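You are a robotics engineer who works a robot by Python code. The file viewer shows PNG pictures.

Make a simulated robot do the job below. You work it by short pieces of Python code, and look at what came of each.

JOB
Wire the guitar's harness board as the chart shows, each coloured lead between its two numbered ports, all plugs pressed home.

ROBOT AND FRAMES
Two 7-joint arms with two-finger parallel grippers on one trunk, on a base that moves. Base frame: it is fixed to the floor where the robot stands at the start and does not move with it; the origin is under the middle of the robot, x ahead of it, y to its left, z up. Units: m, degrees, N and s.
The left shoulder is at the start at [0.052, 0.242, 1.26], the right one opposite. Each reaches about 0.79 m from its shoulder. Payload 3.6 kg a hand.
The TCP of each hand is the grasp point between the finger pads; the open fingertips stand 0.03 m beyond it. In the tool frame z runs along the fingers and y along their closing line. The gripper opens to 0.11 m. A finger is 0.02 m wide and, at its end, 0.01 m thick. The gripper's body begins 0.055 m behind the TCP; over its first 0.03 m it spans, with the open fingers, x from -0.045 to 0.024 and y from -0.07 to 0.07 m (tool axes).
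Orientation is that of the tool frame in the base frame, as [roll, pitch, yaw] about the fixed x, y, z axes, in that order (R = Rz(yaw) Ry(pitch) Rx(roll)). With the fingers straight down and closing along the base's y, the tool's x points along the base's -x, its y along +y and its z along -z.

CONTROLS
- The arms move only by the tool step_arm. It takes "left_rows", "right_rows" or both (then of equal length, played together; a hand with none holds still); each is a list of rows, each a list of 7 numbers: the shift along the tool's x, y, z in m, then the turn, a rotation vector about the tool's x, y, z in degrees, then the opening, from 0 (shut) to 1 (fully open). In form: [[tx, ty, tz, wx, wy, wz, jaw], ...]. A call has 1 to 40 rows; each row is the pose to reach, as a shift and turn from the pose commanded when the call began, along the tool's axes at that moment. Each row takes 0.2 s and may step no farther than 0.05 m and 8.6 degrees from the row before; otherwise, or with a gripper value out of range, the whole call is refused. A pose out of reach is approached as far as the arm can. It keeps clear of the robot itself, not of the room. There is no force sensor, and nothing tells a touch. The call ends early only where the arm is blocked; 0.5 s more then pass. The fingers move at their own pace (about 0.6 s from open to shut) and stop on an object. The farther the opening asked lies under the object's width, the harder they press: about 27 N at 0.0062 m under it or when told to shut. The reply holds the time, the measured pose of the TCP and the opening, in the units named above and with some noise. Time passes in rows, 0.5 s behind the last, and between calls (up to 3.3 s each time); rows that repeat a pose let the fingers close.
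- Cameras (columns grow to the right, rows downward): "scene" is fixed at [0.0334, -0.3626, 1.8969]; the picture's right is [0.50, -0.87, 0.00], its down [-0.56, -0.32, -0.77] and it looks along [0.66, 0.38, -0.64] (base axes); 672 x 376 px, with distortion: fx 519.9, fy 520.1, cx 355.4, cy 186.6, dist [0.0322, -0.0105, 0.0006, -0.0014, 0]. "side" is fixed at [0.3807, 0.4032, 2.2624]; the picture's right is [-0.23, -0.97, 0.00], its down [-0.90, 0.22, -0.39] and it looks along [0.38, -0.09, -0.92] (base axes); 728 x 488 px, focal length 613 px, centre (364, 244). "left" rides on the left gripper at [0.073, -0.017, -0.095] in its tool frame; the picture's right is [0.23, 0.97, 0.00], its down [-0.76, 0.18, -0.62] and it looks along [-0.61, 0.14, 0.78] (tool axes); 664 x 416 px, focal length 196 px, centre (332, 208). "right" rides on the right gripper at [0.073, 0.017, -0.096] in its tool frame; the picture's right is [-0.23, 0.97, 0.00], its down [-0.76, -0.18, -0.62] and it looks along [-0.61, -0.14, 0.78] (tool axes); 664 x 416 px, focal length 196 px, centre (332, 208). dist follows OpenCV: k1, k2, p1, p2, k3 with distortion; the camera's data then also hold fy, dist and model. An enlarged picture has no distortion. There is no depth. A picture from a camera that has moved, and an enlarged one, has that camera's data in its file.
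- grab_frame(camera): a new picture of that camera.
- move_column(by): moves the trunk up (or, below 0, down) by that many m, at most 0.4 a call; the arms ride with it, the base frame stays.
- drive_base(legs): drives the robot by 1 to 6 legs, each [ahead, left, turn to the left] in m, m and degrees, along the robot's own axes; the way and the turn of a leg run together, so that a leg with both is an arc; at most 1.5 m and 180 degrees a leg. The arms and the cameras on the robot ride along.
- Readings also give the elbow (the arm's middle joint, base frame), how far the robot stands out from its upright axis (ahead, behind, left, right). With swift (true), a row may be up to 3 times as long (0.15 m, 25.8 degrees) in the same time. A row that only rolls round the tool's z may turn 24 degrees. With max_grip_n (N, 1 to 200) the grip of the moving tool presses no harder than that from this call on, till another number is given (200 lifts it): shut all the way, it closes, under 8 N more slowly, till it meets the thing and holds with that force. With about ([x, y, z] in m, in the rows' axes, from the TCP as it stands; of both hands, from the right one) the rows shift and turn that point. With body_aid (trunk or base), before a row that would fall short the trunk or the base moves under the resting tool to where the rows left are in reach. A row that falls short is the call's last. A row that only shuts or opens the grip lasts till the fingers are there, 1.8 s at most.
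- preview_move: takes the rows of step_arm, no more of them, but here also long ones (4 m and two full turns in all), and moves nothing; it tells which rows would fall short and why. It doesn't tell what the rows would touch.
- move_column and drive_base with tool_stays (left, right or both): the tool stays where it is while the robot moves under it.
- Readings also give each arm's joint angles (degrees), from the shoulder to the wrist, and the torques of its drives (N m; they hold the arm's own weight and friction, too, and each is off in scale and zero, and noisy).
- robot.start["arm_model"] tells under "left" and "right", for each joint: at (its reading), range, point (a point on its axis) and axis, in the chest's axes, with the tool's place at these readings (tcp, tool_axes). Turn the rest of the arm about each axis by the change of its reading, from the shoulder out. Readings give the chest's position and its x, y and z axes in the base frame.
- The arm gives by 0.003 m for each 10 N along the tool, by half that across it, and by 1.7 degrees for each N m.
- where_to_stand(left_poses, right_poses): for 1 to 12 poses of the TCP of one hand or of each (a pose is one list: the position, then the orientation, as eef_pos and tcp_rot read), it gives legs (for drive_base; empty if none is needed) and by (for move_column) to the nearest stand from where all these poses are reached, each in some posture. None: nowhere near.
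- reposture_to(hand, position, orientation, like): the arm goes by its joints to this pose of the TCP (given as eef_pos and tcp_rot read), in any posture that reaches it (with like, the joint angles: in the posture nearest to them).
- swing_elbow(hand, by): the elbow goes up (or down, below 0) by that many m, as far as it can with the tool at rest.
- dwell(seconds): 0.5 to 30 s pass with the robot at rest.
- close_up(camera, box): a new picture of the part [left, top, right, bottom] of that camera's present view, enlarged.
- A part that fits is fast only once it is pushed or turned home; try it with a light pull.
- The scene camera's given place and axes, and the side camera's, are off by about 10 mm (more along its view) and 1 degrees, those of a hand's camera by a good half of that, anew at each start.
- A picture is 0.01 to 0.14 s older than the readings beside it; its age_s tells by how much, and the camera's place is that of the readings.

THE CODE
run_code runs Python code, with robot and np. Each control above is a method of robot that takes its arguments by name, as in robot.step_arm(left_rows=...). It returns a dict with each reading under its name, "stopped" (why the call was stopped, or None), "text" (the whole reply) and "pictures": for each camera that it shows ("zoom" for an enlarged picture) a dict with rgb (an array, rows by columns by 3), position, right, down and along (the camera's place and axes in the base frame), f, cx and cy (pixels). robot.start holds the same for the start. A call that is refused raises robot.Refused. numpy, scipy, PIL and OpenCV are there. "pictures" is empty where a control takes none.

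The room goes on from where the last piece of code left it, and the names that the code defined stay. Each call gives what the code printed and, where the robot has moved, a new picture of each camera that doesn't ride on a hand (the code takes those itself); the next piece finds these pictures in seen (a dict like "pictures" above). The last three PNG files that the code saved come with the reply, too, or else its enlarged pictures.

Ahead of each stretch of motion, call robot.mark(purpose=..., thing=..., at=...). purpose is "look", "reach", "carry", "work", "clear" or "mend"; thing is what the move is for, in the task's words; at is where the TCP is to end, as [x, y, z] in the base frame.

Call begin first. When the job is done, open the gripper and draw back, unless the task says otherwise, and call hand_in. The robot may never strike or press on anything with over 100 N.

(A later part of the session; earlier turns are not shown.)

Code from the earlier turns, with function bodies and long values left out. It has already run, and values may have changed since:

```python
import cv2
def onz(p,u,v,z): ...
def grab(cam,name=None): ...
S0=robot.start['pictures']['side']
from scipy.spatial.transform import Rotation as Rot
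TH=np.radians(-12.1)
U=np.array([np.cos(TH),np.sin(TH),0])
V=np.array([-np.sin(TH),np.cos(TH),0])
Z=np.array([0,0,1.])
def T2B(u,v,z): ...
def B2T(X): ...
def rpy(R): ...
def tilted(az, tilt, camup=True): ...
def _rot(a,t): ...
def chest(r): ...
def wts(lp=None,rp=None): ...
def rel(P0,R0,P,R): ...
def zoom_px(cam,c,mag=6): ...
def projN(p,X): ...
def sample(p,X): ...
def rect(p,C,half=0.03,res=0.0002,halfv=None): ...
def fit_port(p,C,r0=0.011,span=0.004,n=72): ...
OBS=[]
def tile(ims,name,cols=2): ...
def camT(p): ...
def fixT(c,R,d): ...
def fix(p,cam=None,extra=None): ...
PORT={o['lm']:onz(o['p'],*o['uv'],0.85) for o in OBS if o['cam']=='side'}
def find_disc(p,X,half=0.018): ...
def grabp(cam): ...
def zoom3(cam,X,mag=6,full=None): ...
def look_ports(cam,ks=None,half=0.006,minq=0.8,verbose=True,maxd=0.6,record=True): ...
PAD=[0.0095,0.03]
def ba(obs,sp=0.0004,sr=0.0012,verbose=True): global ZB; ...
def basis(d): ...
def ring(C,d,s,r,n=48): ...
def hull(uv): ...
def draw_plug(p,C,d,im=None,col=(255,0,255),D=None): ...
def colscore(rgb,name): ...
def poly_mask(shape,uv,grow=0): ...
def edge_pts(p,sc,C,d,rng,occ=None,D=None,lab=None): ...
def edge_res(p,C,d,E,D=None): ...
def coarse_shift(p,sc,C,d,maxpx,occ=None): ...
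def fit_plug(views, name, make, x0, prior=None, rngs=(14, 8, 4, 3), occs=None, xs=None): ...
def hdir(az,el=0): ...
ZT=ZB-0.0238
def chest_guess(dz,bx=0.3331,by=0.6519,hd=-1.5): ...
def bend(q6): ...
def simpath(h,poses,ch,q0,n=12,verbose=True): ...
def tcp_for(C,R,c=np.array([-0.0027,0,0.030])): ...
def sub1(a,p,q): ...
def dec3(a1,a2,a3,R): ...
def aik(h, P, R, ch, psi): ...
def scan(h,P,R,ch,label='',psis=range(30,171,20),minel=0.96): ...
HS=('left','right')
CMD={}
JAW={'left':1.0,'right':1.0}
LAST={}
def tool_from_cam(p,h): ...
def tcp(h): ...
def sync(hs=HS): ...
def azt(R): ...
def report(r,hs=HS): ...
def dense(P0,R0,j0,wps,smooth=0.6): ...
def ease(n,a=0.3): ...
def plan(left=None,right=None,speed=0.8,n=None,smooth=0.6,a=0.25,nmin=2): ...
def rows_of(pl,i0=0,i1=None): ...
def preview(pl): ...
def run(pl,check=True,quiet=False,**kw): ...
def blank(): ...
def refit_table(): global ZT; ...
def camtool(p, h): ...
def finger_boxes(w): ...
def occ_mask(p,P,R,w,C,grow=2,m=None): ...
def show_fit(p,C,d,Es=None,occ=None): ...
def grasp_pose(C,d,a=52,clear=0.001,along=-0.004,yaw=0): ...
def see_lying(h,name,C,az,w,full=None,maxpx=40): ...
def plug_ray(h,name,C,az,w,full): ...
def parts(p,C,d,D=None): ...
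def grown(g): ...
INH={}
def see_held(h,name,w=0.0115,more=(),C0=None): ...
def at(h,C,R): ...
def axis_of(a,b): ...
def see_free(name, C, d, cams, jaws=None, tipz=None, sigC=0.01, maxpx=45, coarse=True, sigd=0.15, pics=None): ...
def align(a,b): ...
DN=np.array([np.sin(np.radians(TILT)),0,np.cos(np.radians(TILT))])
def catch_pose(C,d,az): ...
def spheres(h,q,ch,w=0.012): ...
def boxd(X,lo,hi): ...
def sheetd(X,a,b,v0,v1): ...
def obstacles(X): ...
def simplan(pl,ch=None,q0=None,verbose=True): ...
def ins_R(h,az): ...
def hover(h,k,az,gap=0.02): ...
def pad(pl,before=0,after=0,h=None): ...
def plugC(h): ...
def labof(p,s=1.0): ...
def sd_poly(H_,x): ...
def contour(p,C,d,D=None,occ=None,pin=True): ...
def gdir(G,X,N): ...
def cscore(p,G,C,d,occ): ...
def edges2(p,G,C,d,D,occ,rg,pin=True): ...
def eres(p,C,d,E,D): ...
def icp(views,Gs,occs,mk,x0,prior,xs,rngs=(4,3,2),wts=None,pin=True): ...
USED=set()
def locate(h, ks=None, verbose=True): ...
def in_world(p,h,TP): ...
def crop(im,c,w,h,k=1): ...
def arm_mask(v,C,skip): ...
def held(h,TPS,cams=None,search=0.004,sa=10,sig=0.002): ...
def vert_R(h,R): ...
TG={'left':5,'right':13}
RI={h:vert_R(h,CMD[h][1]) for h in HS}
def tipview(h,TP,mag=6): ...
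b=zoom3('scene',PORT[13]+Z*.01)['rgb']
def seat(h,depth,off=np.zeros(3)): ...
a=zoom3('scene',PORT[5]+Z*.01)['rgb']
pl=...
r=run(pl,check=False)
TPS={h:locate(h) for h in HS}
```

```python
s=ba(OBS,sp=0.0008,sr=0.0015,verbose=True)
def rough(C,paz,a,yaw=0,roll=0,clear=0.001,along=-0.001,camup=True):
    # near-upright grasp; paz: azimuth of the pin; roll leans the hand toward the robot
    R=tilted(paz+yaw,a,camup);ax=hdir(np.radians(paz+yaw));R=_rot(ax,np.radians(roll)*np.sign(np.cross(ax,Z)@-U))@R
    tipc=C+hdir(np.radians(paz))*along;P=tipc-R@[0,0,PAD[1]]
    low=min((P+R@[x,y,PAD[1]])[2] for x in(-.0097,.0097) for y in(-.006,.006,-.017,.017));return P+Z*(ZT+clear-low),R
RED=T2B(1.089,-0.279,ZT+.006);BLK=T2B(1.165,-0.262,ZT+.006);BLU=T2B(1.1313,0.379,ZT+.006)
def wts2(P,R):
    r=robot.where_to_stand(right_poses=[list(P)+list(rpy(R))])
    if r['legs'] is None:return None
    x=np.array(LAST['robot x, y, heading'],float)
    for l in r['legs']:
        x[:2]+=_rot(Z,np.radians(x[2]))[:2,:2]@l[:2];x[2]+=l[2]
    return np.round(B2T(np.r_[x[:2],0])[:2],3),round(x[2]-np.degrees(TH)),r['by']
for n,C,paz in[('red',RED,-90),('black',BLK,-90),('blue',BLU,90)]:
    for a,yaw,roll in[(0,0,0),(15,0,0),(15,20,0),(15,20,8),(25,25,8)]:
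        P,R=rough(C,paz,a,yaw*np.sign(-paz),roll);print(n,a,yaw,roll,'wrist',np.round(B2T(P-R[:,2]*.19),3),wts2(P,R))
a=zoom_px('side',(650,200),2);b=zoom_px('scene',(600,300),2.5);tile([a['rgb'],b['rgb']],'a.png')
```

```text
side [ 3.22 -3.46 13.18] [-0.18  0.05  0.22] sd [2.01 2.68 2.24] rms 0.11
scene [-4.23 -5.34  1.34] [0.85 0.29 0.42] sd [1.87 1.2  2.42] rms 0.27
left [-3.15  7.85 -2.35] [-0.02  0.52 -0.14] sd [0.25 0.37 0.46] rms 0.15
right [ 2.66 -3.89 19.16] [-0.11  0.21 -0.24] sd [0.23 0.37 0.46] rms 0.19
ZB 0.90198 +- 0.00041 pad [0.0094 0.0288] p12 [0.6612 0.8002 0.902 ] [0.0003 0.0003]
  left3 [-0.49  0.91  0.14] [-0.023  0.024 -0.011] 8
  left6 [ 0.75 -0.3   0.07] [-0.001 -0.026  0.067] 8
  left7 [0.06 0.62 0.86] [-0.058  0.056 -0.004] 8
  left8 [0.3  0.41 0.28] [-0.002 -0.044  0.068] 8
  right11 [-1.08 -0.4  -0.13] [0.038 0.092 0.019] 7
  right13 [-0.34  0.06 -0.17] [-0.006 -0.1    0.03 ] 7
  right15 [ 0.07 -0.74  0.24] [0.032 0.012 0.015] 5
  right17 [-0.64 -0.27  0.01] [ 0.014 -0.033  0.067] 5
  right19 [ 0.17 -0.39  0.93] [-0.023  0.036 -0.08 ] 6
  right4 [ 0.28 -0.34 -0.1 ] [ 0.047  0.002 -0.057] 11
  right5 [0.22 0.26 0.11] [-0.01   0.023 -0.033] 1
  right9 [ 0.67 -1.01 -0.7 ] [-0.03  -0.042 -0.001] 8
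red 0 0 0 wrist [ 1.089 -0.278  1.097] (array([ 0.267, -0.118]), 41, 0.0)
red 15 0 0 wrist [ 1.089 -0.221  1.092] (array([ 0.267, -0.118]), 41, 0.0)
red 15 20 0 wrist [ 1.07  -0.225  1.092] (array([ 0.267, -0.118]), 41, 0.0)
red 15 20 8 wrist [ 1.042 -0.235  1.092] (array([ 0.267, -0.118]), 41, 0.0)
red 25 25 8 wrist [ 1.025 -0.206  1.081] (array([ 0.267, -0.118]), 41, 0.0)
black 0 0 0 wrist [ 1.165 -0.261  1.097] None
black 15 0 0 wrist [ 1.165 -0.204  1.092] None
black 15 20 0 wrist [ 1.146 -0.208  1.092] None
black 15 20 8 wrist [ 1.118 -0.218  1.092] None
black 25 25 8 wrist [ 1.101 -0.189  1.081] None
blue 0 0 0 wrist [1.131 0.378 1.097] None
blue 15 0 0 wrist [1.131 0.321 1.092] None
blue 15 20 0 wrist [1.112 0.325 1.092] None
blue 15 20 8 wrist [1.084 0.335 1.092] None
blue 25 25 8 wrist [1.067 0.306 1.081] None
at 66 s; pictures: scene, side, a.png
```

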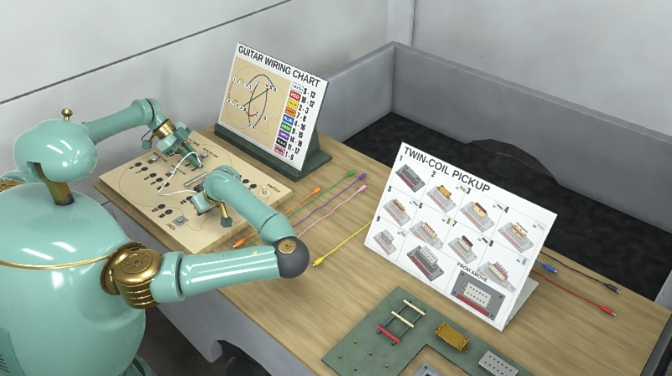

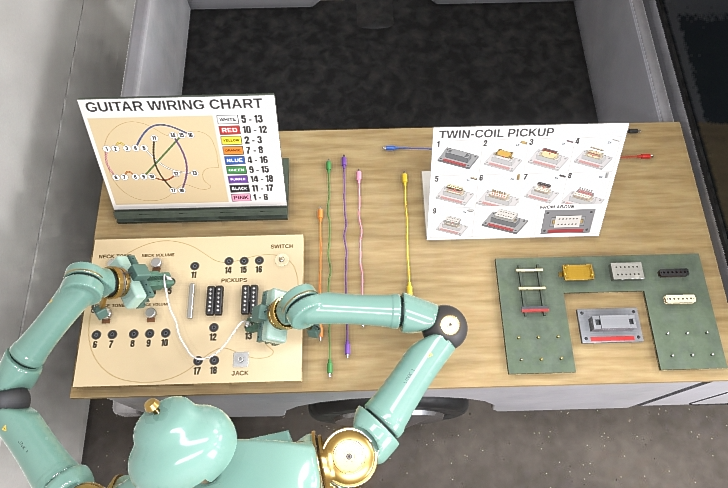

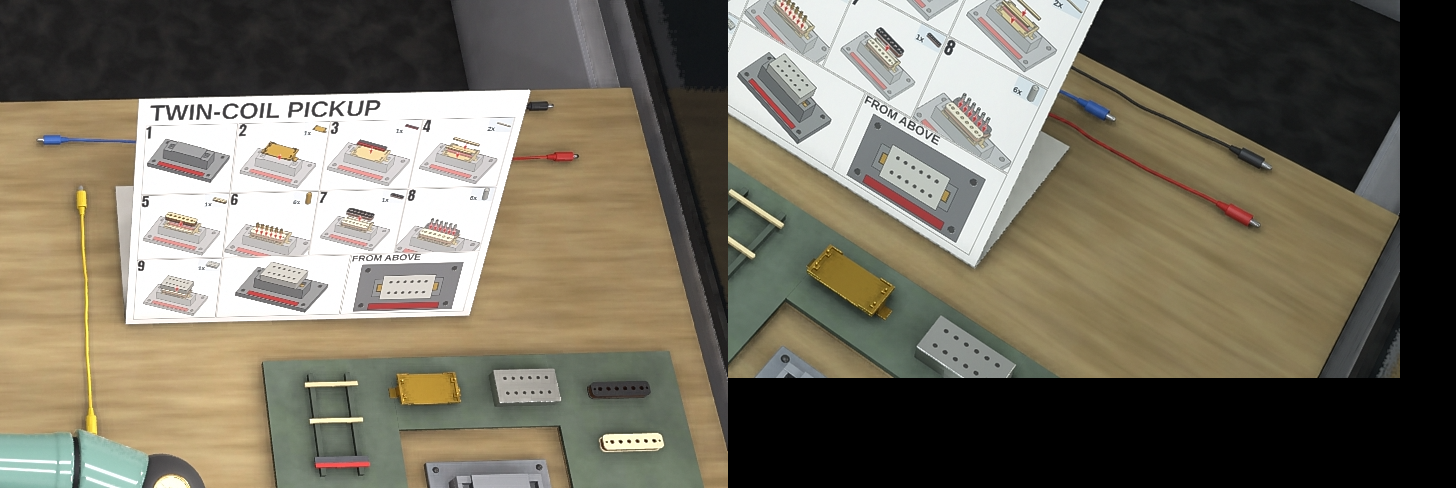

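```python
refit_table()
_ob=obstacles
def obstacles(X):
    o=_ob(X);o['cab']=boxd(X,[.52,-1.5,0],[2,-.395,1.7]);o['tray']=boxd(X,[.535,-.37,.8],[.84,.14,.92]);return o
CHL=(Rot.from_euler('z',LAST['robot x, y, heading'][2],degrees=True).as_matrix(),np.r_[LAST['robot x, y, heading'][:2],0]);c_,R_=chest(LAST);CHL=(CHL[0].T@(c_-CHL[1]),CHL[0].T@R_)
def chest_at(u,v,hd):
    Rz=_rot(Z,np.radians(hd)+TH);return T2B(u,v,0)+Rz@CHL[0],Rz@CHL[1]
def ride(P,R,c0,c1):
    M=c1[1]@c0[1].T;return c1[0]+M@(P-c0[0]),M@R
def back(h,dist=0.06,up=0.0):return CMD[h][0]-CMD[h][1][:,2]*dist+Z*up,CMD[h][1]
ST_RED=(0.25,-0.09,48);chR=chest_at(*ST_RED)
Pg,Rg=rough(RED,-90,15,10,0);scan('right',Pg,Rg,chR,'red')
# travel poses
PRt,RRt=T2B(.66,.40,1.08),tilted(-80,15);PLt,RLt=T2B(.62,.93,1.10),tilted(-60,38,False)
wl=[(*back('left',0.05),0.26,2),(PLt,RLt,0.4)];wr=[(*back('right',0.05),0.26,2),(PRt,RRt,0.3)]
JAW.update(left=0.24,right=0.24);pl=plan(left=wl,right=wr);JAW.update(left=0,right=0);q,_=simplan(pl)
sv=dict(CMD)
for h,(P,R) in(('left',(PLt,RLt)),('right',(PRt,RRt))):CMD[h]=ride(P,R,chest(LAST),chR);print(h,B2T(CMD[h][0]),azt(CMD[h][1]))
simplan(plan(right=[(T2B(.9,-.27,1.0),Rg),(Pg+Z*.05,Rg),(Pg,Rg)]),chR,q);CMD.update(sv)
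blank()
```

```text
ZT 0.8781091183519925 0.023866392597501673 0.00011924089032517954
red
    1  30:72,63,1,50,128,158,10 50:75,71,-19,50,159,147,28 90:135,78,-114,50,-143,120,56
    -1  30:72,63,1,50,86,-158,-30 50:75,71,-19,50,98,-147,-31 70:94,77,-56,50,108,-133,-35 90:135,78,-114,50,118,-120,-41
rows 15 {'l arm-table': (0.088, 'upper', 0), 'l arm-board': (0.076, 'fore', 0)}
   left [ 118   52  -58  117  146 -100   34] err 0.0002 margin (18, 5) elbow [0.43 1.23 1.09]
   right [ 169   70 -119  119  163 -145   11] err 0.0442 margin (1, 1) elbow [0.49 0.23 1.14]
   plug distance [0.22 0.22 0.24 0.25 0.28 0.3  0.33 0.36 0.39 0.42 0.45 0.48 0.5  0.52
 0.52]
left [0.457  0.3489 1.1   ] (np.float64(-22.6), np.float64(38.0))
right [ 0.8107 -0.0479  1.08  ] (np.float64(-42.6), np.float64(15.0))
rows 17 {'r arm-table': (0.086, 'upper', 16), 'r-poster': (0.025, 'finger', 4), 'r-cab': (-0.052, 'upper', 7), 'r-tray': (0.044, 'upper', 16)}
   right [  83   75  -36   51  104 -140  -34] err 0.0724 margin (1, 1) elbow [ 0.81 -0.28  1.02]
at 66 s; pictures: a.png
```

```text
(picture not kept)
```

```python
ST_RED=(0.25,0.0,45);chR=chest_at(*ST_RED)
Pg,Rg=rough(RED,-90,12,15,0)
PRt,RRt=ride(T2B(.97,-.16,1.26),tilted(-10,80),chR,chest(LAST));print(B2T(PRt),azt(RRt))
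wl=[(*back('left',0.05),0.26,2),(PLt,RLt,0.4)]
for mid in([(T2B(.68,.52,1.03),tilted(-70,10))],[(T2B(.70,.55,1.02),tilted(90,15,False)),(T2B(.76,.40,1.10),tilted(-45,40))]):
    wr=[(*back('right',0.05),0.26,2)]+mid+[(PRt,RRt,0.3)]
    JAW.update(left=0.24,right=0.24);pl=plan(left=wl,right=wr);JAW.update(left=0,right=0);q,_=simplan(pl)
    sv=dict(CMD)
    for h,(P,R) in(('left',(PLt,RLt)),('right',(PRt,RRt))):CMD[h]=ride(P,R,chest(LAST),chR)
    simplan(plan(right=[(T2B(1.04,-.26,1.12),tilted(-30,45)),(Pg+Z*.05,Rg),(Pg,Rg)]),chR,q);CMD.update(sv)
blank()
```

```text
[0.6927 0.1683 1.26  ] (np.float64(-44.4), np.float64(80.0))
rows 29 {'l arm-table': (0.088, 'upper', 0), 'l arm-board': (0.076, 'fore', 0)}
   left [ 118   52  -58  117  146 -100   34] err 0.0002 margin (18, 5) elbow [0.43 1.23 1.09]
   right [ 166   91  -89  114   80 -125  -97] err 0.0984 margin (1, 1) elbow [0.43 0.19 1.06]
   plug distance [0.22 0.22 0.22 0.23 0.24 0.25 0.27 0.29 0.31 0.33 0.35 0.37 0.39 0.41
 0.44 0.47 0.5  0.54 0.57 0.6  0.64 0.67 0.71 0.73 0.76 0.77 0.78 0.79
 0.79]
rows 21 {'r-poster': (0.033, 'wrist', 13), 'r-cab': (0.043, 'cam', 20), 'r-tray': (0.066, 'upper', 6)}
   right [ 132   78 -110   38  116 -115  -64] err 0.0001 margin (4, 1) elbow [ 0.79 -0.23  1.06]
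rows 32 {'l arm-table': (0.088, 'upper', 0), 'l arm-board': (0.076, 'fore', 1)}
   left [ 118   52  -58  117  146 -100   34] err 0.0002 margin (18, 5) elbow [0.43 1.23 1.09]
   right [ 158   91  -82  114   80 -125  -97] err 0.0002 margin (1, 5) elbow [0.43 0.19 1.06]
   plug distance [0.22 0.22 0.22 0.23 0.24 0.25 0.27 0.3  0.33 0.36 0.39 0.4  0.42 0.44
 0.45 0.47 0.48 0.5  0.52 0.54 0.56 0.59 0.62 0.66 0.69 0.72 0.74 0.76
 0.78 0.79 0.79 0.79]
rows 21 {'r-poster': (0.033, 'wrist', 13), 'r-cab': (0.043, 'cam', 20), 'r-tray': (0.067, 'upper', 6)}
   right [ 127   78 -102   38  114 -117  -63] err 0.0001 margin (12, 1) elbow [ 0.79 -0.23  1.06]
at 66 s; pictures: a.png
```

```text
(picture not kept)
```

```python
wr=[(*back('right',0.05),0.26,2),(T2B(.80,.45,1.10),tilted(5,58)),(PRt,RRt,0.3)]
JAW.update(left=0.24,right=0.24);pl=plan(left=wl,right=wr,speed=0.9);JAW.update(left=0,right=0);q,b=simplan(pl)
def up(h,dz,j):return (CMD[h][0]+Z*dz,CMD[h][1],j)
robot.mark(purpose='work',thing='white lead: press plug home',at=list(CMD['right'][0]-Z*.004))
r=run({'right':[up('right',-0.0085,0.),up('right',-0.0085,0.),up('right',-0.004,0.)],'left':[up('left',-0.0028,0.)]*3},check=False,quiet=True)
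robot.mark(purpose='clear',thing='white lead',at=list(PRt))
JAW.update(left=0.24,right=0.24);pl=plan(left=wl,right=wr,speed=0.9)
for h in HS:pl[h]=[up(h,0,0.24)]*2+pl[h]
r=run(pl);print(r['stands out'],r['time'])
USED|={5,13}
def check_seated(name,k,cams=('side','scene')):
    C=PORT[k]+Z*0.011;ps=[zoom3(c,C) for c in cams];views=[fix(p) for p in ps];occs=[arm_mask(v,C,None) for v in views];Gs=[labof(v,0.8) for v in views]
    mk=lambda x:(C+Z*x[0]+U*x[3]+V*x[4],axis_of(x[1],x[2]),grown(0.00005))
    x,info=icp(views,Gs,occs,mk,np.zeros(5),lambda x:[x[0]/0.005,x[1]/0.05,x[2]/0.05,x[3]/0.0002,x[4]/0.0002],[1e-3,.05,.05,1e-3,1e-3],rngs=(4,3,2),pin=False)
    print(name,k,'proud mm',round(x[0]*1000,2),'lean',np.round(np.degrees(x[1:3]),1),info['n'],round(info['rms'],2));ims=[]
    for v in views:
        k_=3;v2=dict(v,rgb=cv2.resize(v['rgb'],None,fx=k_,fy=k_,interpolation=cv2.INTER_CUBIC),f=v['f']*k_,cx=v['cx']*k_,cy=v['cy']*k_);im=v2['rgb'].copy()
        cv2.polylines(im,[np.round(hull(parts(v2,C,-Z)[0])).astype(np.int32)],True,(255,0,255),1,cv2.LINE_AA);ims.append(crop(im,projN(v2,C),200,260))
    return ims
tile(check_seated('white',5)+check_seated('white',13),'a.png',4)
```

```text
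rows 36 {'l arm-table': (0.088, 'upper', 0), 'l arm-board': (0.076, 'fore', 1)}
   left [ 118   52  -58  117  146 -100   34] err 0.0002 margin (18, 5) elbow [0.43 1.23 1.09]
   right [ 126   91  -49  114   80 -124  -97] err 0.0001 margin (12, 4) elbow [0.43 0.19 1.06]
   plug distance [0.22 0.22 0.22 0.23 0.24 0.25 0.26 0.27 0.28 0.29 0.31 0.32 0.33 0.35
 0.36 0.38 0.39 0.41 0.42 0.44 0.45 0.47 0.48 0.5  0.54 0.58 0.61 0.65
 0.69 0.72 0.74 0.76 0.78 0.79 0.79 0.79]
left [0.6183 0.9281 1.0995] (np.float64(-59.8), np.float64(38.1)) w 0.0434 dev [-1.7 -1.9 -0.5] mm 0.27 deg q [ 119   52  -58  117  146 -100   34] el [0.43 1.23 1.09]
right [0.6919 0.1682 1.263 ] (np.float64(-44.4), np.float64(80.3)) w 0.0323 dev [-0.7 -0.1  3. ] mm 0.30 deg q [ 122   91  -46  114   80 -124  -97] el [0.43 0.19 1.06]
[0.509, 0.31, 0.547, 0.663] 75.5
white 5 proud mm 0.25 lean [-0.6  0.2] [68, 75] 0.16
white 13 proud mm 0.06 lean [-0.5  1.1] [80, 73] 0.18
at 76 s; pictures: scene, side, a.png
```

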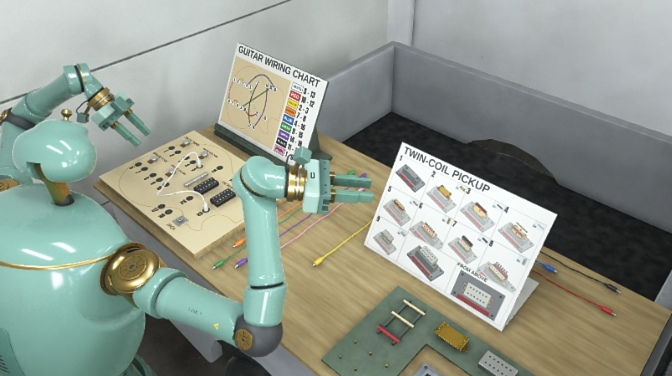

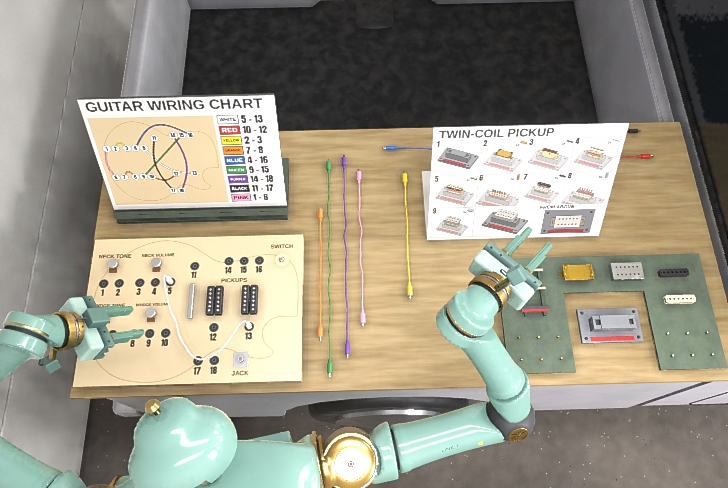

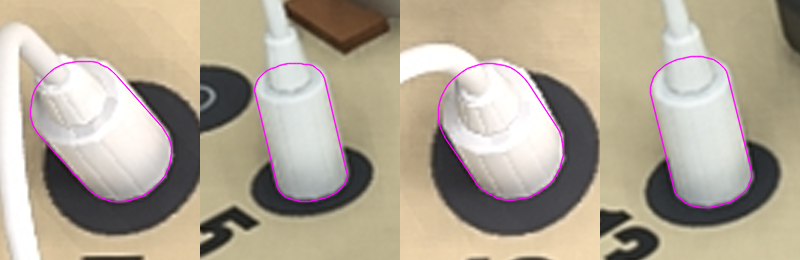

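```python
def base_T():
    x=LAST['robot x, y, heading'];return np.r_[B2T([x[0],x[1],0])[:2],x[2]-np.degrees(TH)]
def leg_to(u,v,hd,frm=None):
    b=base_T() if frm is None else np.array(frm,float);d=_rot(Z,-np.radians(b[2]))[:2,:2]@(np.array([u,v])-b[:2]);th=np.radians(hd-b[2])
    if abs(th)>1e-4:d=np.linalg.solve(np.array([[np.sin(th),-(1-np.cos(th))],[1-np.cos(th),np.sin(th)]])/th,d)
    return [float(d[0]),float(d[1]),float(np.degrees(th))]
def drive(legs):
    r=robot.drive_base(legs=legs);CMD.clear();report(r);sync();print('base',base_T(),r['time']);return r
print(base_T(),leg_to(0.245,0.0,45))
robot.mark(purpose='reach',thing='red lead',at=list(T2B(.97,-.16,1.26)))
r=drive([leg_to(0.245,0.0,45)])
grab('right','a.png');
```

```text
[ 0.189  0.707 10.6  ] [-0.2844575719947939, -0.6614307936713427, 34.4]
left [0.4725 0.4238 1.1   ] (np.float64(-24.5), np.float64(38.1)) w 0.0434  q [ 118   52  -58  117  146 -100   34] el [0.14 0.56 1.09]
right [ 0.9707 -0.1542  1.2631] (np.float64(-9.1), np.float64(80.2)) w 0.0323  q [ 122   91  -46  114   80 -124  -98] el [ 0.75 -0.29  1.06]
base [ 0.25   -0.0015 46.2   ] 80.7
at 81 s; pictures: scene, side, a.png
```

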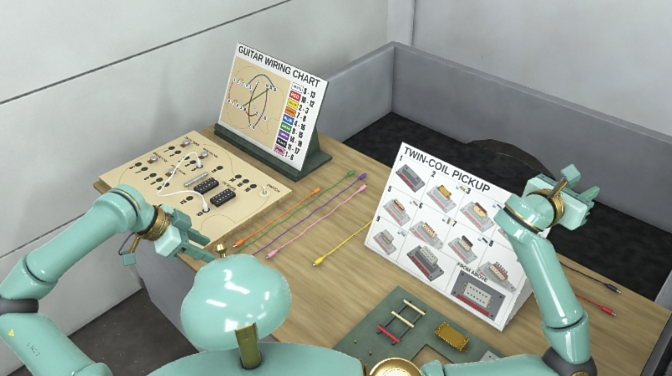

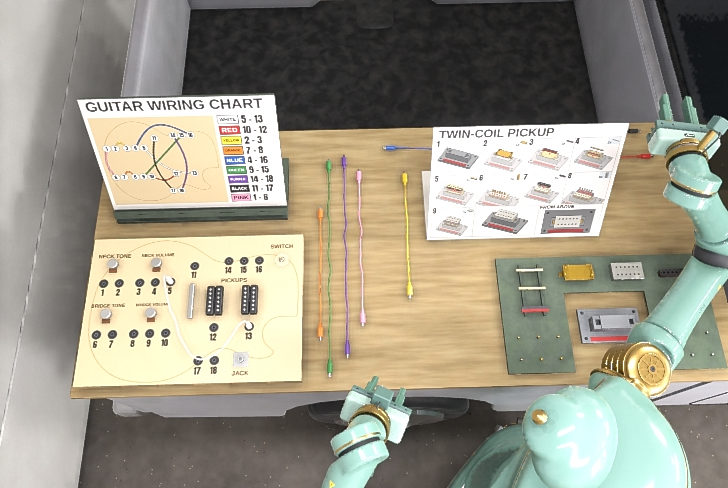

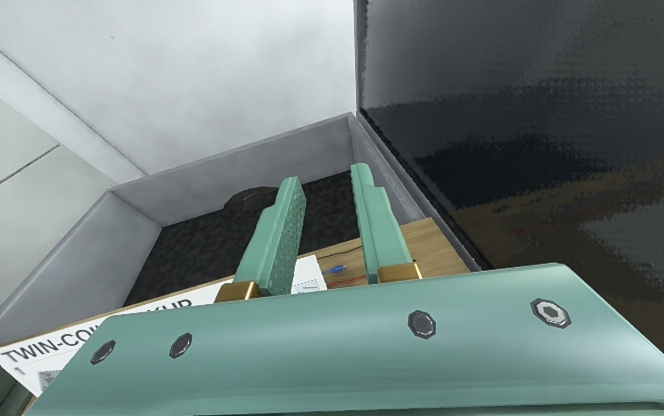

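```python
def see_flat(name,C,az,cams,zfix=True,maxpx=30,show=True):
    C=np.r_[C[:2],ZT+.006];ps=[zoom3(c,C) for c in cams];views=[fix(p) for p in ps];occs=[];A=np.zeros((2,));n=0
    for p,v in zip(ps,views):
        m=arm_mask(v,C,None)
        for h in HS:
            P,R=tool_from_cam(p,h) if p['cam']==h else CMD[h]
            if np.linalg.norm(P-C)<0.25:m=occ_mask(v,P,R,LAST[h+'_width'],C,grow=3,m=m)
        occs.append(m);sh,q=coarse_shift(v,colscore(v['rgb'],name)*~m,C,hdir(az),maxpx)
        if q>0.25:A+=onz(v,*(projN(v,C)+sh),C[2])[:2];n+=1
    if n:C[:2]=A/n
    Gs=[labof(v) for v in views];mk=lambda x:(x[:3],hdir(x[3],x[4]),grown(0.00005))
    x,info=icp(views,Gs,occs,mk,[*C,az,0],lambda x:[(x[2]-C[2])/(0.00002 if zfix else 0.003),x[4]/(0.002 if zfix else 0.1),(x[3]-az)/1],[1e-3]*3+[.05,.05],rngs=(7,5,3,2))
    print(name,'flat',B2T(x[:3]),'az,el',np.round(np.degrees(x[3:5]),1),info['n'],round(info['rms'],2));ims=[]
    for v in views:
        k=1 if v['cam'] in HS else 2;v2=dict(v,rgb=cv2.resize(v['rgb'],None,fx=k,fy=k,interpolation=cv2.INTER_CUBIC),f=v['f']*k,cx=v['cx']*k,cy=v['cy']*k)
        ims.append(crop(draw_plug(v2,*mk(x)[:2]),projN(v2,x[:3]),340,400))
    return x[:3],x[3],ims
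RED,azR,i1=see_flat('red',RED,-np.pi/2,['scene']);BLK,azK,i2=see_flat('black',BLK,-np.pi/2,['scene'])
Pg,Rg=rough(RED,np.degrees(azR),12,12,0)
wr=[(T2B(1.04,-.265,1.12),tilted(-30,45)),(Pg+Z*.06,Rg),(Pg+Z*.03,Rg,0.3)]
pl=plan(right=wr);q,b=simplan(pl)
robot.mark(purpose='reach',thing='red lead',at=list(Pg))
if b['r-poster'][0]>0.02 and b['r-cab'][0]>0.02:
    r=run(pl);C_,az_,i3=see_flat('red',RED,azR,['right']);tile(i1+i2+i3+[cv2.resize(grab('right')['rgb'],(340,213))],'a.png',4)
```

```text
red flat [ 1.0867 -0.2738  0.8841] az,el [-90.   0.] [111] 0.32
black flat [ 1.1631 -0.2567  0.8841] az,el [-89.5   0. ] [106] 0.26
rows 21 {'r-poster': (0.033, 'wrist', 14), 'r-cab': (0.042, 'upper', 6), 'r-tray': (0.068, 'upper', 19)}
   right [ 107   76  -57   36  100 -133  -55] err 0.0001 margin (19, 6) elbow [ 0.8  -0.21  1.05]
right [ 1.0878 -0.2674  0.9383] (np.float64(-76.4), np.float64(12.0)) w 0.0323 dev [ 2.3 -0.5 -1. ] mm 0.50 deg q [ 104   75  -53   35   98 -132  -56] el [ 0.8  -0.21  1.05]
red flat [ 1.09   -0.2756  0.8841] az,el [-89.5  -0. ] [95] 0.55
at 85 s; pictures: scene, side, a.png
```

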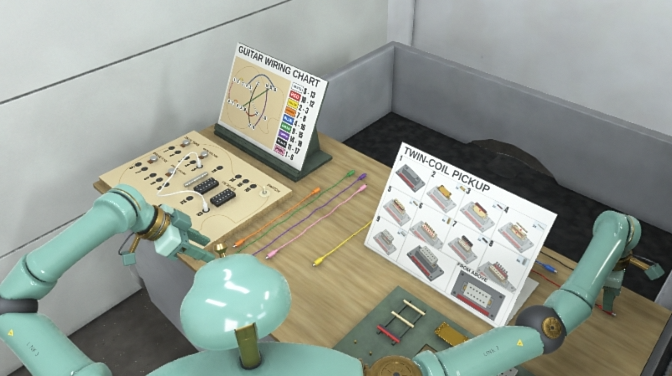

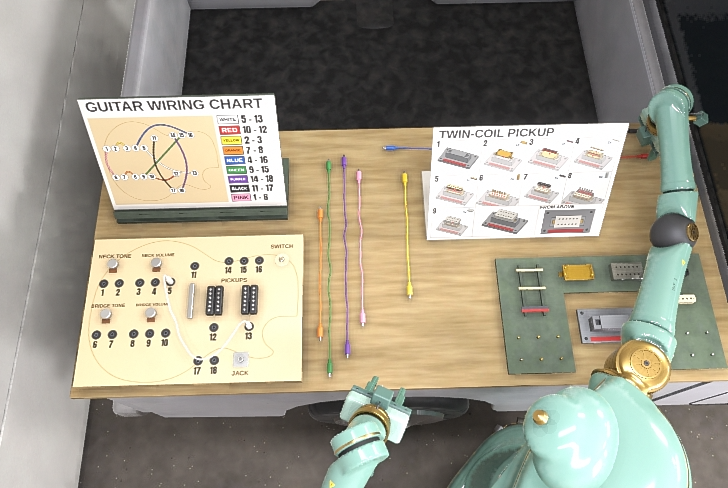

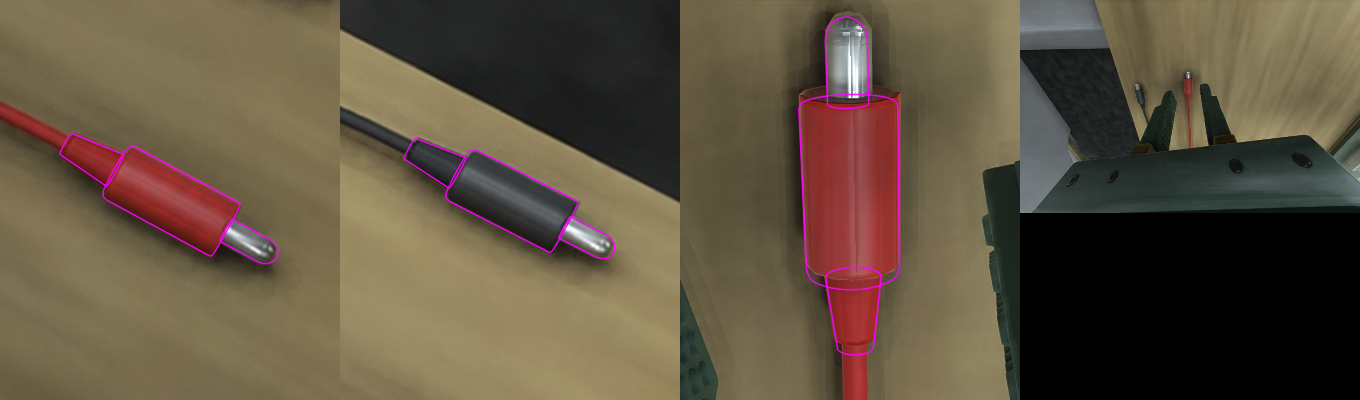

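```python
CMD['right']=((tcp('right')[0]*2+CMD['right'][0])/3,CMD['right'][1])
RED=C_-V*0.001;Pg,Rg=rough(RED,-89.5,12,12,0,clear=0.0012,along=-0.002)
pl=plan(right=[(Pg,Rg,0.26)],n=4);pl['right']+=[(Pg,Rg,0.)]
r=run(pl,check=False)
INH['right']=(Rg.T@(RED-Pg)*[1,0,1],np.array([np.sin(np.radians(78)),0,np.cos(np.radians(78))]));print(INH['right'])
im0=zoom3('right',RED,5)['rgb']
wr=[at('right',T2B(1.085,-.28,.95),tilted(-70,15)),at('right',T2B(1.085,-.28,1.10),tilted(-40,45)),at('right',T2B(1.07,-.27,1.25),tilted(-10,85)),at('right',T2B(1.0,-.25,1.36),tilted(0,100))]
pl=plan(right=wr,speed=0.85,smooth=1.0);q,b=simplan(pl)
robot.mark(purpose='carry',thing='red lead',at=list(wr[-1][0]))
if r['right_width']>0.008 and b['r-poster'][0]>0.02 and b['r-cab'][0]>0.02:r=run(pl)
tile([im0,zoom3('scene',T2B(1.02,-.25,1.0),2.5)['rgb']],'a.png')
```

```text
right [ 1.088  -0.2672  0.9084] (np.float64(-77.0), np.float64(12.1)) w 0.0106 dev [-0.7  1.6 -1.1] mm 0.13 deg q [  98   77  -54   37  100 -126  -58] el [ 0.79 -0.22  1.04]
(array([0.0025, 0.    , 0.0265]), array([0.9781, 0.    , 0.2079]))
rows 23 {'r-poster': (0.031, 'wrist', 5), 'r-cab': (0.009, 'upper', 17), 'r-tray': (0.067, 'upper', 0)}
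   right [ 122  100  -36  101   68  -81 -136] err 0.0002 margin (21, 6) elbow [ 0.71 -0.32  1.05]
at 87 s; pictures: scene, side, a.png
```

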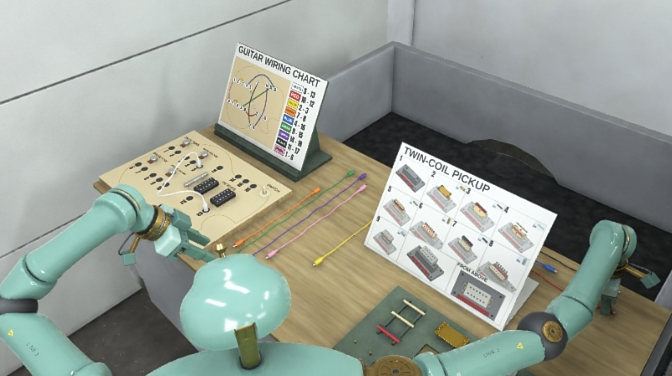

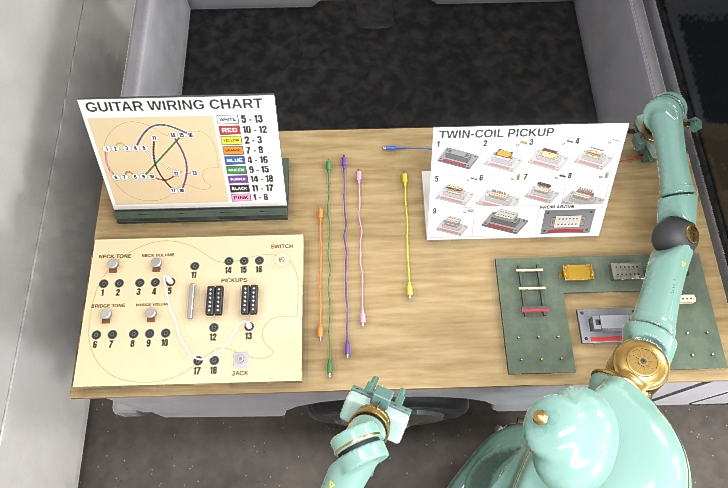

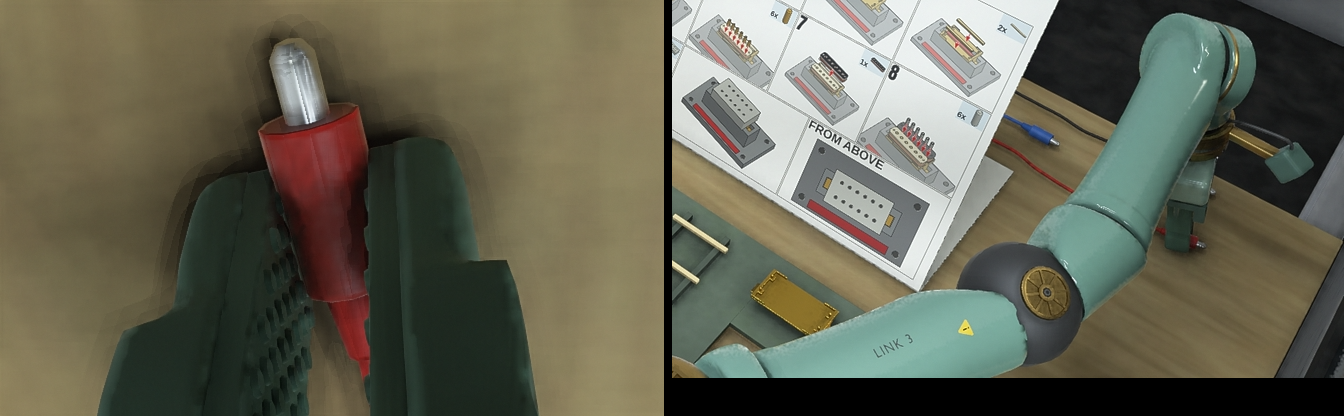

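```python
Sf=fix(S0,'side');print('cab window foot',B2T(onz(Sf,728,262,0.95)),B2T(onz(Sf,690,130,0.95)))
wr=[at('right',T2B(1.085,-.28,.95),tilted(-70,15)),at('right',T2B(1.09,-.28,1.10),tilted(-55,40)),at('right',T2B(1.09,-.275,1.26),tilted(-35,72)),at('right',T2B(1.03,-.26,1.38),tilted(-25,92))]
pl=plan(right=wr,speed=0.85,smooth=1.0);q,b=simplan(pl)
robot.mark(purpose='carry',thing='red lead',at=list(wr[-1][0]))
if b['r-poster'][0]>0.02 and b['r-cab'][0]>0.025:r=run(pl)
tile([zoom3('scene',T2B(1.02,-.25,1.1),2)['rgb']],'a.png',1)
```

```text
cab window foot [ 0.7683 -0.3689  0.95  ] [ 1.1203 -0.3642  0.95  ]
rows 19 {'r-poster': (0.033, 'wrist', 4), 'r-cab': (0.047, 'cam', 0), 'r-tray': (0.067, 'upper', 0)}
   right [ 139   79  -51   89   45 -108 -125] err 0.0002 margin (14, 6) elbow [ 0.77 -0.24  1.1 ]
right [ 1.0066 -0.2489  1.3761] (np.float64(-24.9), np.float64(91.8)) w 0.0106 dev [ 0.5 -0.1 -0.5] mm 0.23 deg q [ 142   78  -53   88   45 -108 -126] el [ 0.77 -0.24  1.1 ]
at 93 s; pictures: scene, side, a.png
```

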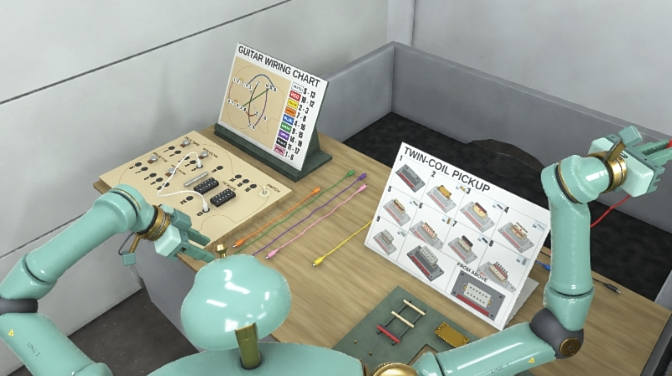

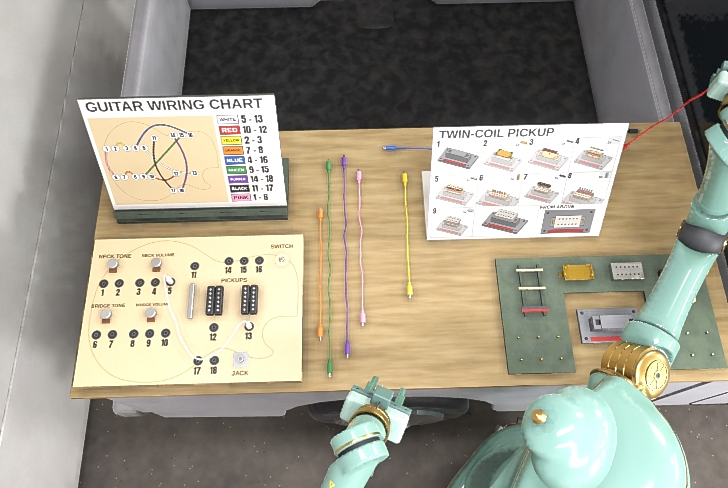

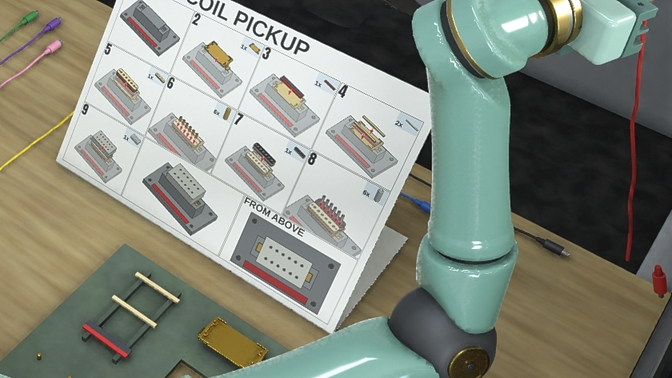

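```python
acc=None;accs=None
for i in range(30):
    p=grab('scene');m=colscore(p['rgb'],'red')>0.5
    acc=p['rgb'].copy() if acc is None else acc;acc[m]=p['rgb'][m]
    p=grab('side');m=colscore(p['rgb'],'red')>0.5
    accs=p['rgb'].copy() if accs is None else accs;accs[m]=p['rgb'][m]
tile([cv2.resize(acc[100:376,440:672],None,fx=2,fy=2),cv2.resize(accs[20:296,496:728],None,fx=2,fy=2)],'a.png')
```

```text
at 98 s; pictures: a.png
```

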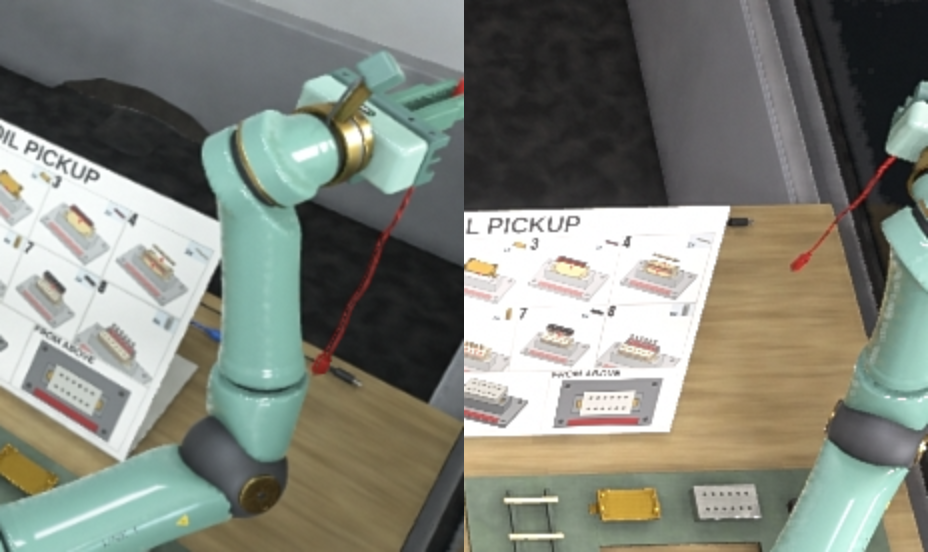

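```python
wr=[at('right',T2B(.89,-.25,1.44),tilted(-35,100))]
pl=plan(right=wr,n=9,a=0.5);q,b=simplan(pl)
robot.mark(purpose='carry',thing='red lead',at=list(T2B(.66,.40,1.26)))
if b['r-cab'][0]>0.025:
    r=run(pl,quiet=True)
    if r:
        r=drive([leg_to(0.19,0.65,10)])
        print(B2T(plugC('right')))
```

```text
rows 9 {'r-tray': (0.082, 'upper', 1)}
   right [ 149   70  -49  103   45 -135 -123] err 0.0001 margin (21, 1) elbow [ 0.78 -0.22  1.13]
left [0.6166 0.8677 1.0997] (np.float64(-60.6), np.float64(38.1)) w 0.0434  q [ 119   52  -59  117  146 -100   34] el [0.43 1.18 1.09]
right [0.5449 0.1021 1.4313] (np.float64(-71.2), np.float64(100.2)) w 0.0106  q [ 147   70  -47  104   44 -136 -123] el [0.49 0.17 1.13]
base [0.1854 0.6531 9.8   ] 104.2
[0.5531 0.0779 1.4384]
at 106 s; pictures: scene, side
```

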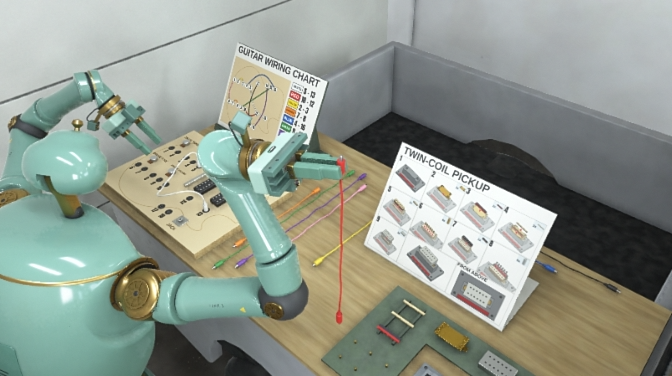

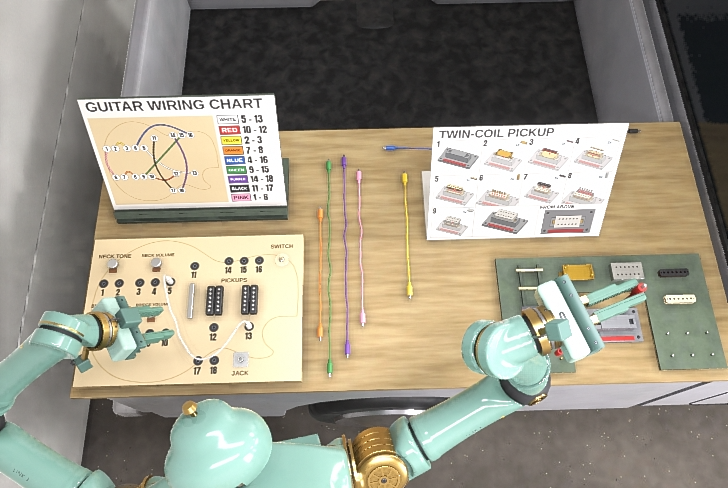

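```python
wr=[at('right',T2B(.66,.17,1.36),tilted(-40,88)),at('right',T2B(.69,.25,1.245),tilted(-15,76)),at('right',T2B(.69,.41,1.250),tilted(5,75),)+(None,2.0)]
wl=[(T2B(.645,.70,1.06),tilted(-70,38,False),0.4),(T2B(.645,.51,1.0),tilted(-75,38,False),0.4)]
pl=plan(right=wr,left=wl,speed=0.7,smooth=0.8);q,b=simplan(pl)
robot.mark(purpose='carry',thing='red lead',at=list(wr[-1][0]))
if b['arms'][0]>0.03:r=run(pl)
C=T2B(.67,.40,.90);tile([zoom3('left',C,3)['rgb'],zoom3('side',C,4)['rgb'][:416],zoom3('scene',C,4)['rgb']],'a.png',2)
```

```text
rows 25 {}
   left [113  -7 -74  90 109 -82  38] err 0.0001 margin (16, 2) elbow [0.58 0.9  1.07]
   right [ 126   65  -34  131  126 -140  -72] err 0.0002 margin (1, 6) elbow [0.53 0.19 1.1 ]
   plug distance [0.86 0.85 0.84 0.81 0.78 0.75 0.71 0.67 0.64 0.6  0.56 0.51 0.48 0.44
 0.41 0.39 0.36 0.34 0.32 0.31 0.3  0.29 0.29 0.29 0.29]
left [0.6432 0.5112 0.9994] (np.float64(-75.4), np.float64(37.7)) w 0.0434 dev [-1.8  1.2 -0.6] mm 0.35 deg q [114  -7 -74  91 110 -81  38] el [0.59 0.9  1.07]
right [0.6639 0.4073 1.2544] (np.float64(4.7), np.float64(75.0)) w 0.0106 dev [ 0.  -0.4 -0.1] mm 0.33 deg q [ 135   69  -44  131  122 -130  -77] el [0.51 0.18 1.11]
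at 114 s; pictures: scene, side, a.png
```

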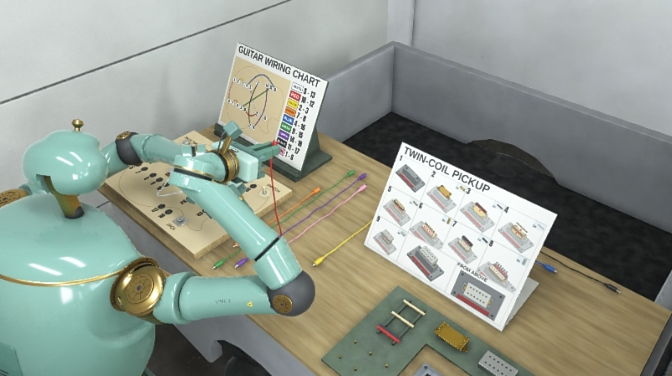

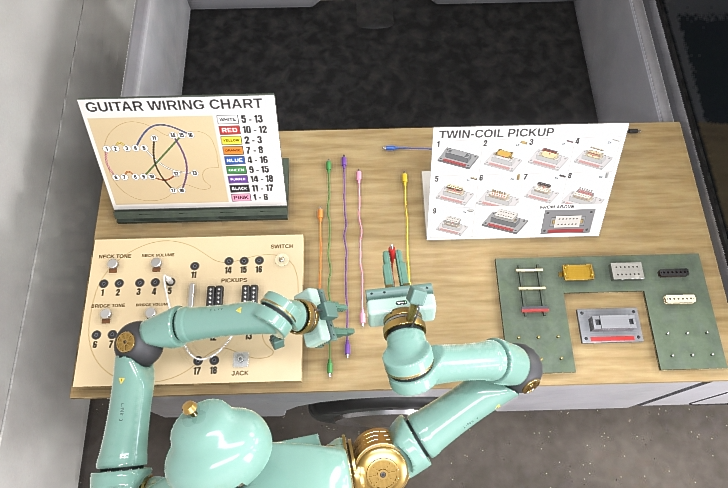

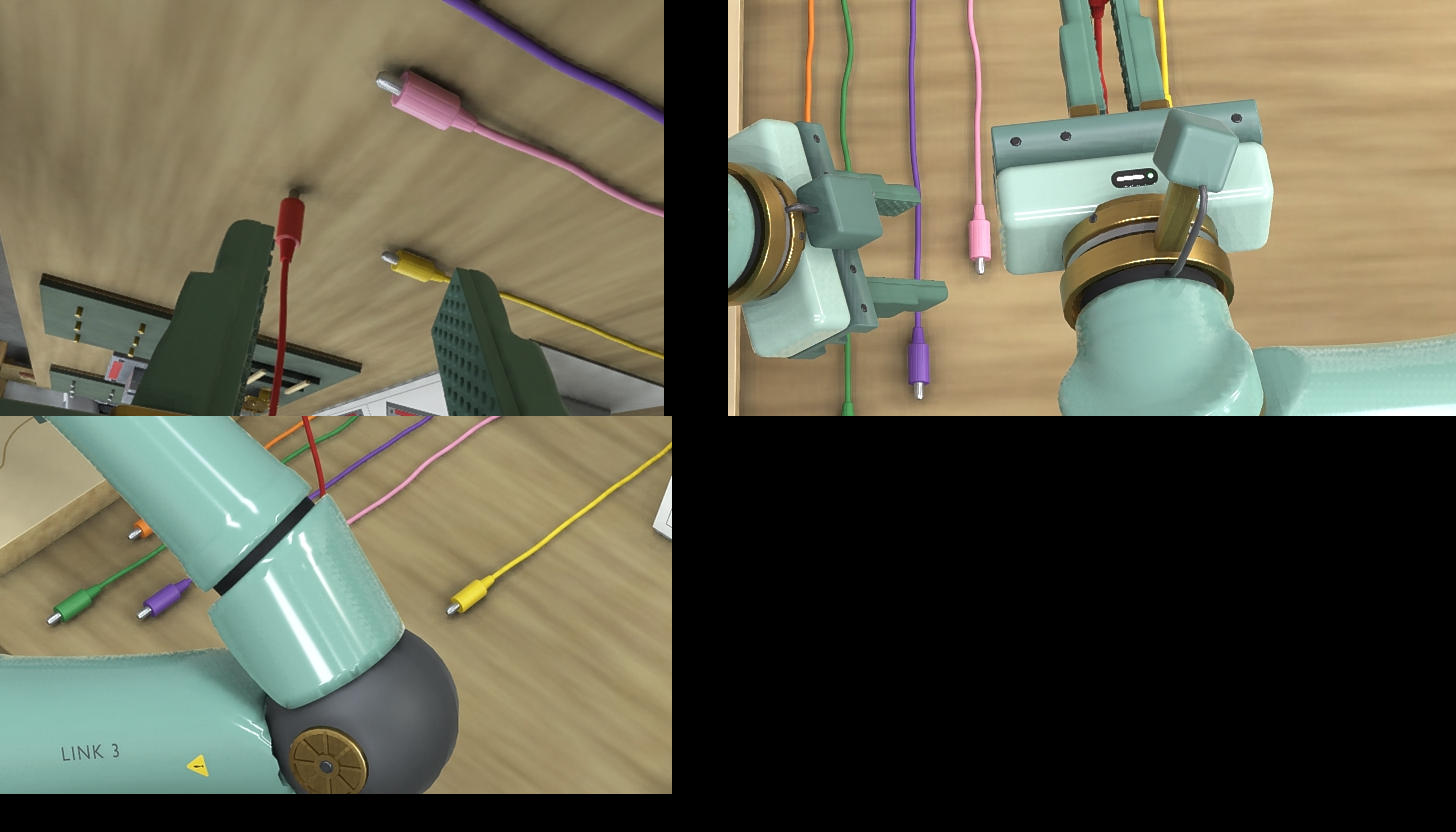

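```python
def see_free2(name,C,d,cams,tipz=None,extra=(),maxpx=45,sigC=0.01,sigd=0.3):
    ps=[zoom3(c,C) for c in cams];C,d,_=see_free(name,C,d,cams,tipz=tipz,pics=ps,maxpx=maxpx,sigC=sigC,sigd=sigd);views=[fix(p) for p in ps];occs=[]
    for p,v in zip(ps,views):
        m=arm_mask(v,C,None)
        for h in HS:
            P,R=tool_from_cam(p,h) if p['cam']==h else CMD[h]
            if np.linalg.norm(P-C)<0.5:m=occ_mask(v,P,R,LAST[h+'_width'],C,grow=3,m=m)
        occs.append(m)
    mk=lambda x:(x[:3],axis_of(x[3],x[4]),grown(x[5]));x0=np.r_[C,d@U/-d[2],d@V/-d[2],0.00005]
    def pr(x):
        o=list((x[:3]-x0[:3])/sigC)+list((x[3:5]-x0[3:5])/sigd)+[(x[5]-0.00005)/0.00001]
        if tipz is not None:o.append((x[2]+0.0185*axis_of(x[3],x[4])[2]-0.0025-tipz)/0.0003)
        return o
    x,info=icp(views,[labof(v) for v in views],occs,mk,x0,pr,[1e-3]*3+[.05,.05,1e-3],rngs=(4,3,2));C,d=mk(x)[:2]
    print('   refined',B2T(C),'lean',np.round(np.degrees(np.arctan(x[3:5])),1),info['n'],round(info['rms'],2),'sd',np.round(info['sd'][:3]*1e3,1),np.round(np.degrees(info['sd'][3:5]),1));ims=[]
    for v in views:
        k=1 if v['cam'] in HS else 2;v2=dict(v,rgb=cv2.resize(v['rgb'],None,fx=k,fy=k,interpolation=cv2.INTER_CUBIC),f=v['f']*k,cx=v['cx']*k,cy=v['cy']*k)
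        ims.append(crop(draw_plug(v2,C,d),projN(v2,C),260,400))
    return C,d,ims
pf=fix(zoom3('left',C,3));tip=onz(pf,294,190,ZT);print(B2T(tip))
CB,dB,ims=see_free2('red',tip+Z*.02,-Z,['left'],tipz=ZT)
tile(ims,'a.png',1)
```

```text
[0.66   0.3681 0.8781]
red free [0.6602 0.3725 0.899 ] lean u,v [-1.8 -4.7] grow -0.1 [61] 0.08
   refined [0.6604 0.3718 0.8989] lean [-1.7 -4.4] [80] 0.34 sd [0.1 0.5 0.3] [0.4 1.2]
at 114 s; pictures: a.png
```

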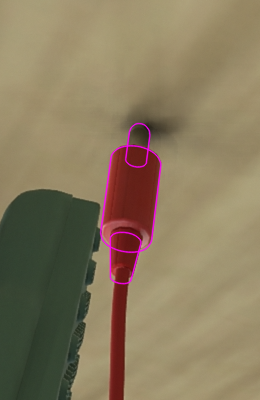

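```python
CCATCH=np.array([0,0,0.0288])-DN*0.0015
def catch(name,C,d,az,tipz,cams=('left',),stand=0.028,w1=0.36):
    Pc,Rc=catch_pose(C,d,az);robot.mark(purpose='reach',thing=name+' lead, hanging plug',at=list(Pc))
    pl=plan(left=[(Pc-Rc[:,2]*stand-hdir(np.radians(az))*0.012,Rc,w1)],nmin=3);q,b=simplan(pl,verbose=False);print(b)
    r=run(pl)
    if r is None:return None
    return see_free2(name,C,d,list(cams),tipz=tipz)
def grip_left(name,C,d,az):
    Pc,Rc=catch_pose(C,d,az);CMD['left']=tcp('left')
    pl=plan(left=[(Pc,Rc,0.26)],n=4);pl['left']+=[(Pc,Rc,0.0)];r=run(pl)
    INH['left']=(CCATCH.copy(),DN.copy());return r
CB,dB,ims=catch('red',CB,dB,-68,ZT)
r=grip_left('red',CB,dB,-68)
TPS={h:tcp(h) for h in HS};fl,i1=held('left',TPS,cams=['left','side','scene']);tile(ims+i1[:3],'a.png',4)
```

```text
{'l arm-table': (0.107, 'upper', 3), 'l arm-board': (0.083, 'upper', 3), 'l-chart': (0.284, 'body', 0), 'l-poster': (0.217, 'finger', 3), 'l-wall': (0.462, 'upper', 0), 'l-cab': (0.771, 'finger', 3), 'l-tray': (0.237, 'finger', 3), 'arms': (0.12, 'wrist', 'body', 1)}
left [0.646  0.4212 0.9381] (np.float64(-71.8), np.float64(41.7)) w 0.0399 dev [ 2.   2.6 -1.8] mm 0.10 deg q [107 -21 -81  78  94 -70  44] el [0.57 0.83 1.04]
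red free [0.6598 0.3781 0.8987] lean u,v [  1.2 -12.1] grow -0.1 [76] 0.18
   refined [0.6605 0.3769 0.8981] lean [  1.9 -13.5] [98] 0.45 sd [0.1 0.4 0.2] [0.3 0.6]
left [0.6503 0.3963 0.9133] (np.float64(-70.9), np.float64(51.1)) w 0.0109 dev [-3.  -1.5 -1.3] mm 0.24 deg q [100 -22 -83  79  78 -58  44] el [0.57 0.82 1.  ]
left held: own view [-0.12  0.54] 41.7 all [-0.12  0.54] 41.7 c [-1.3  0.  28. ] ['left'] [69] rms 0.67 sd [0.12 0.55] 1.1
at 117 s; pictures: scene, side, a.png
```

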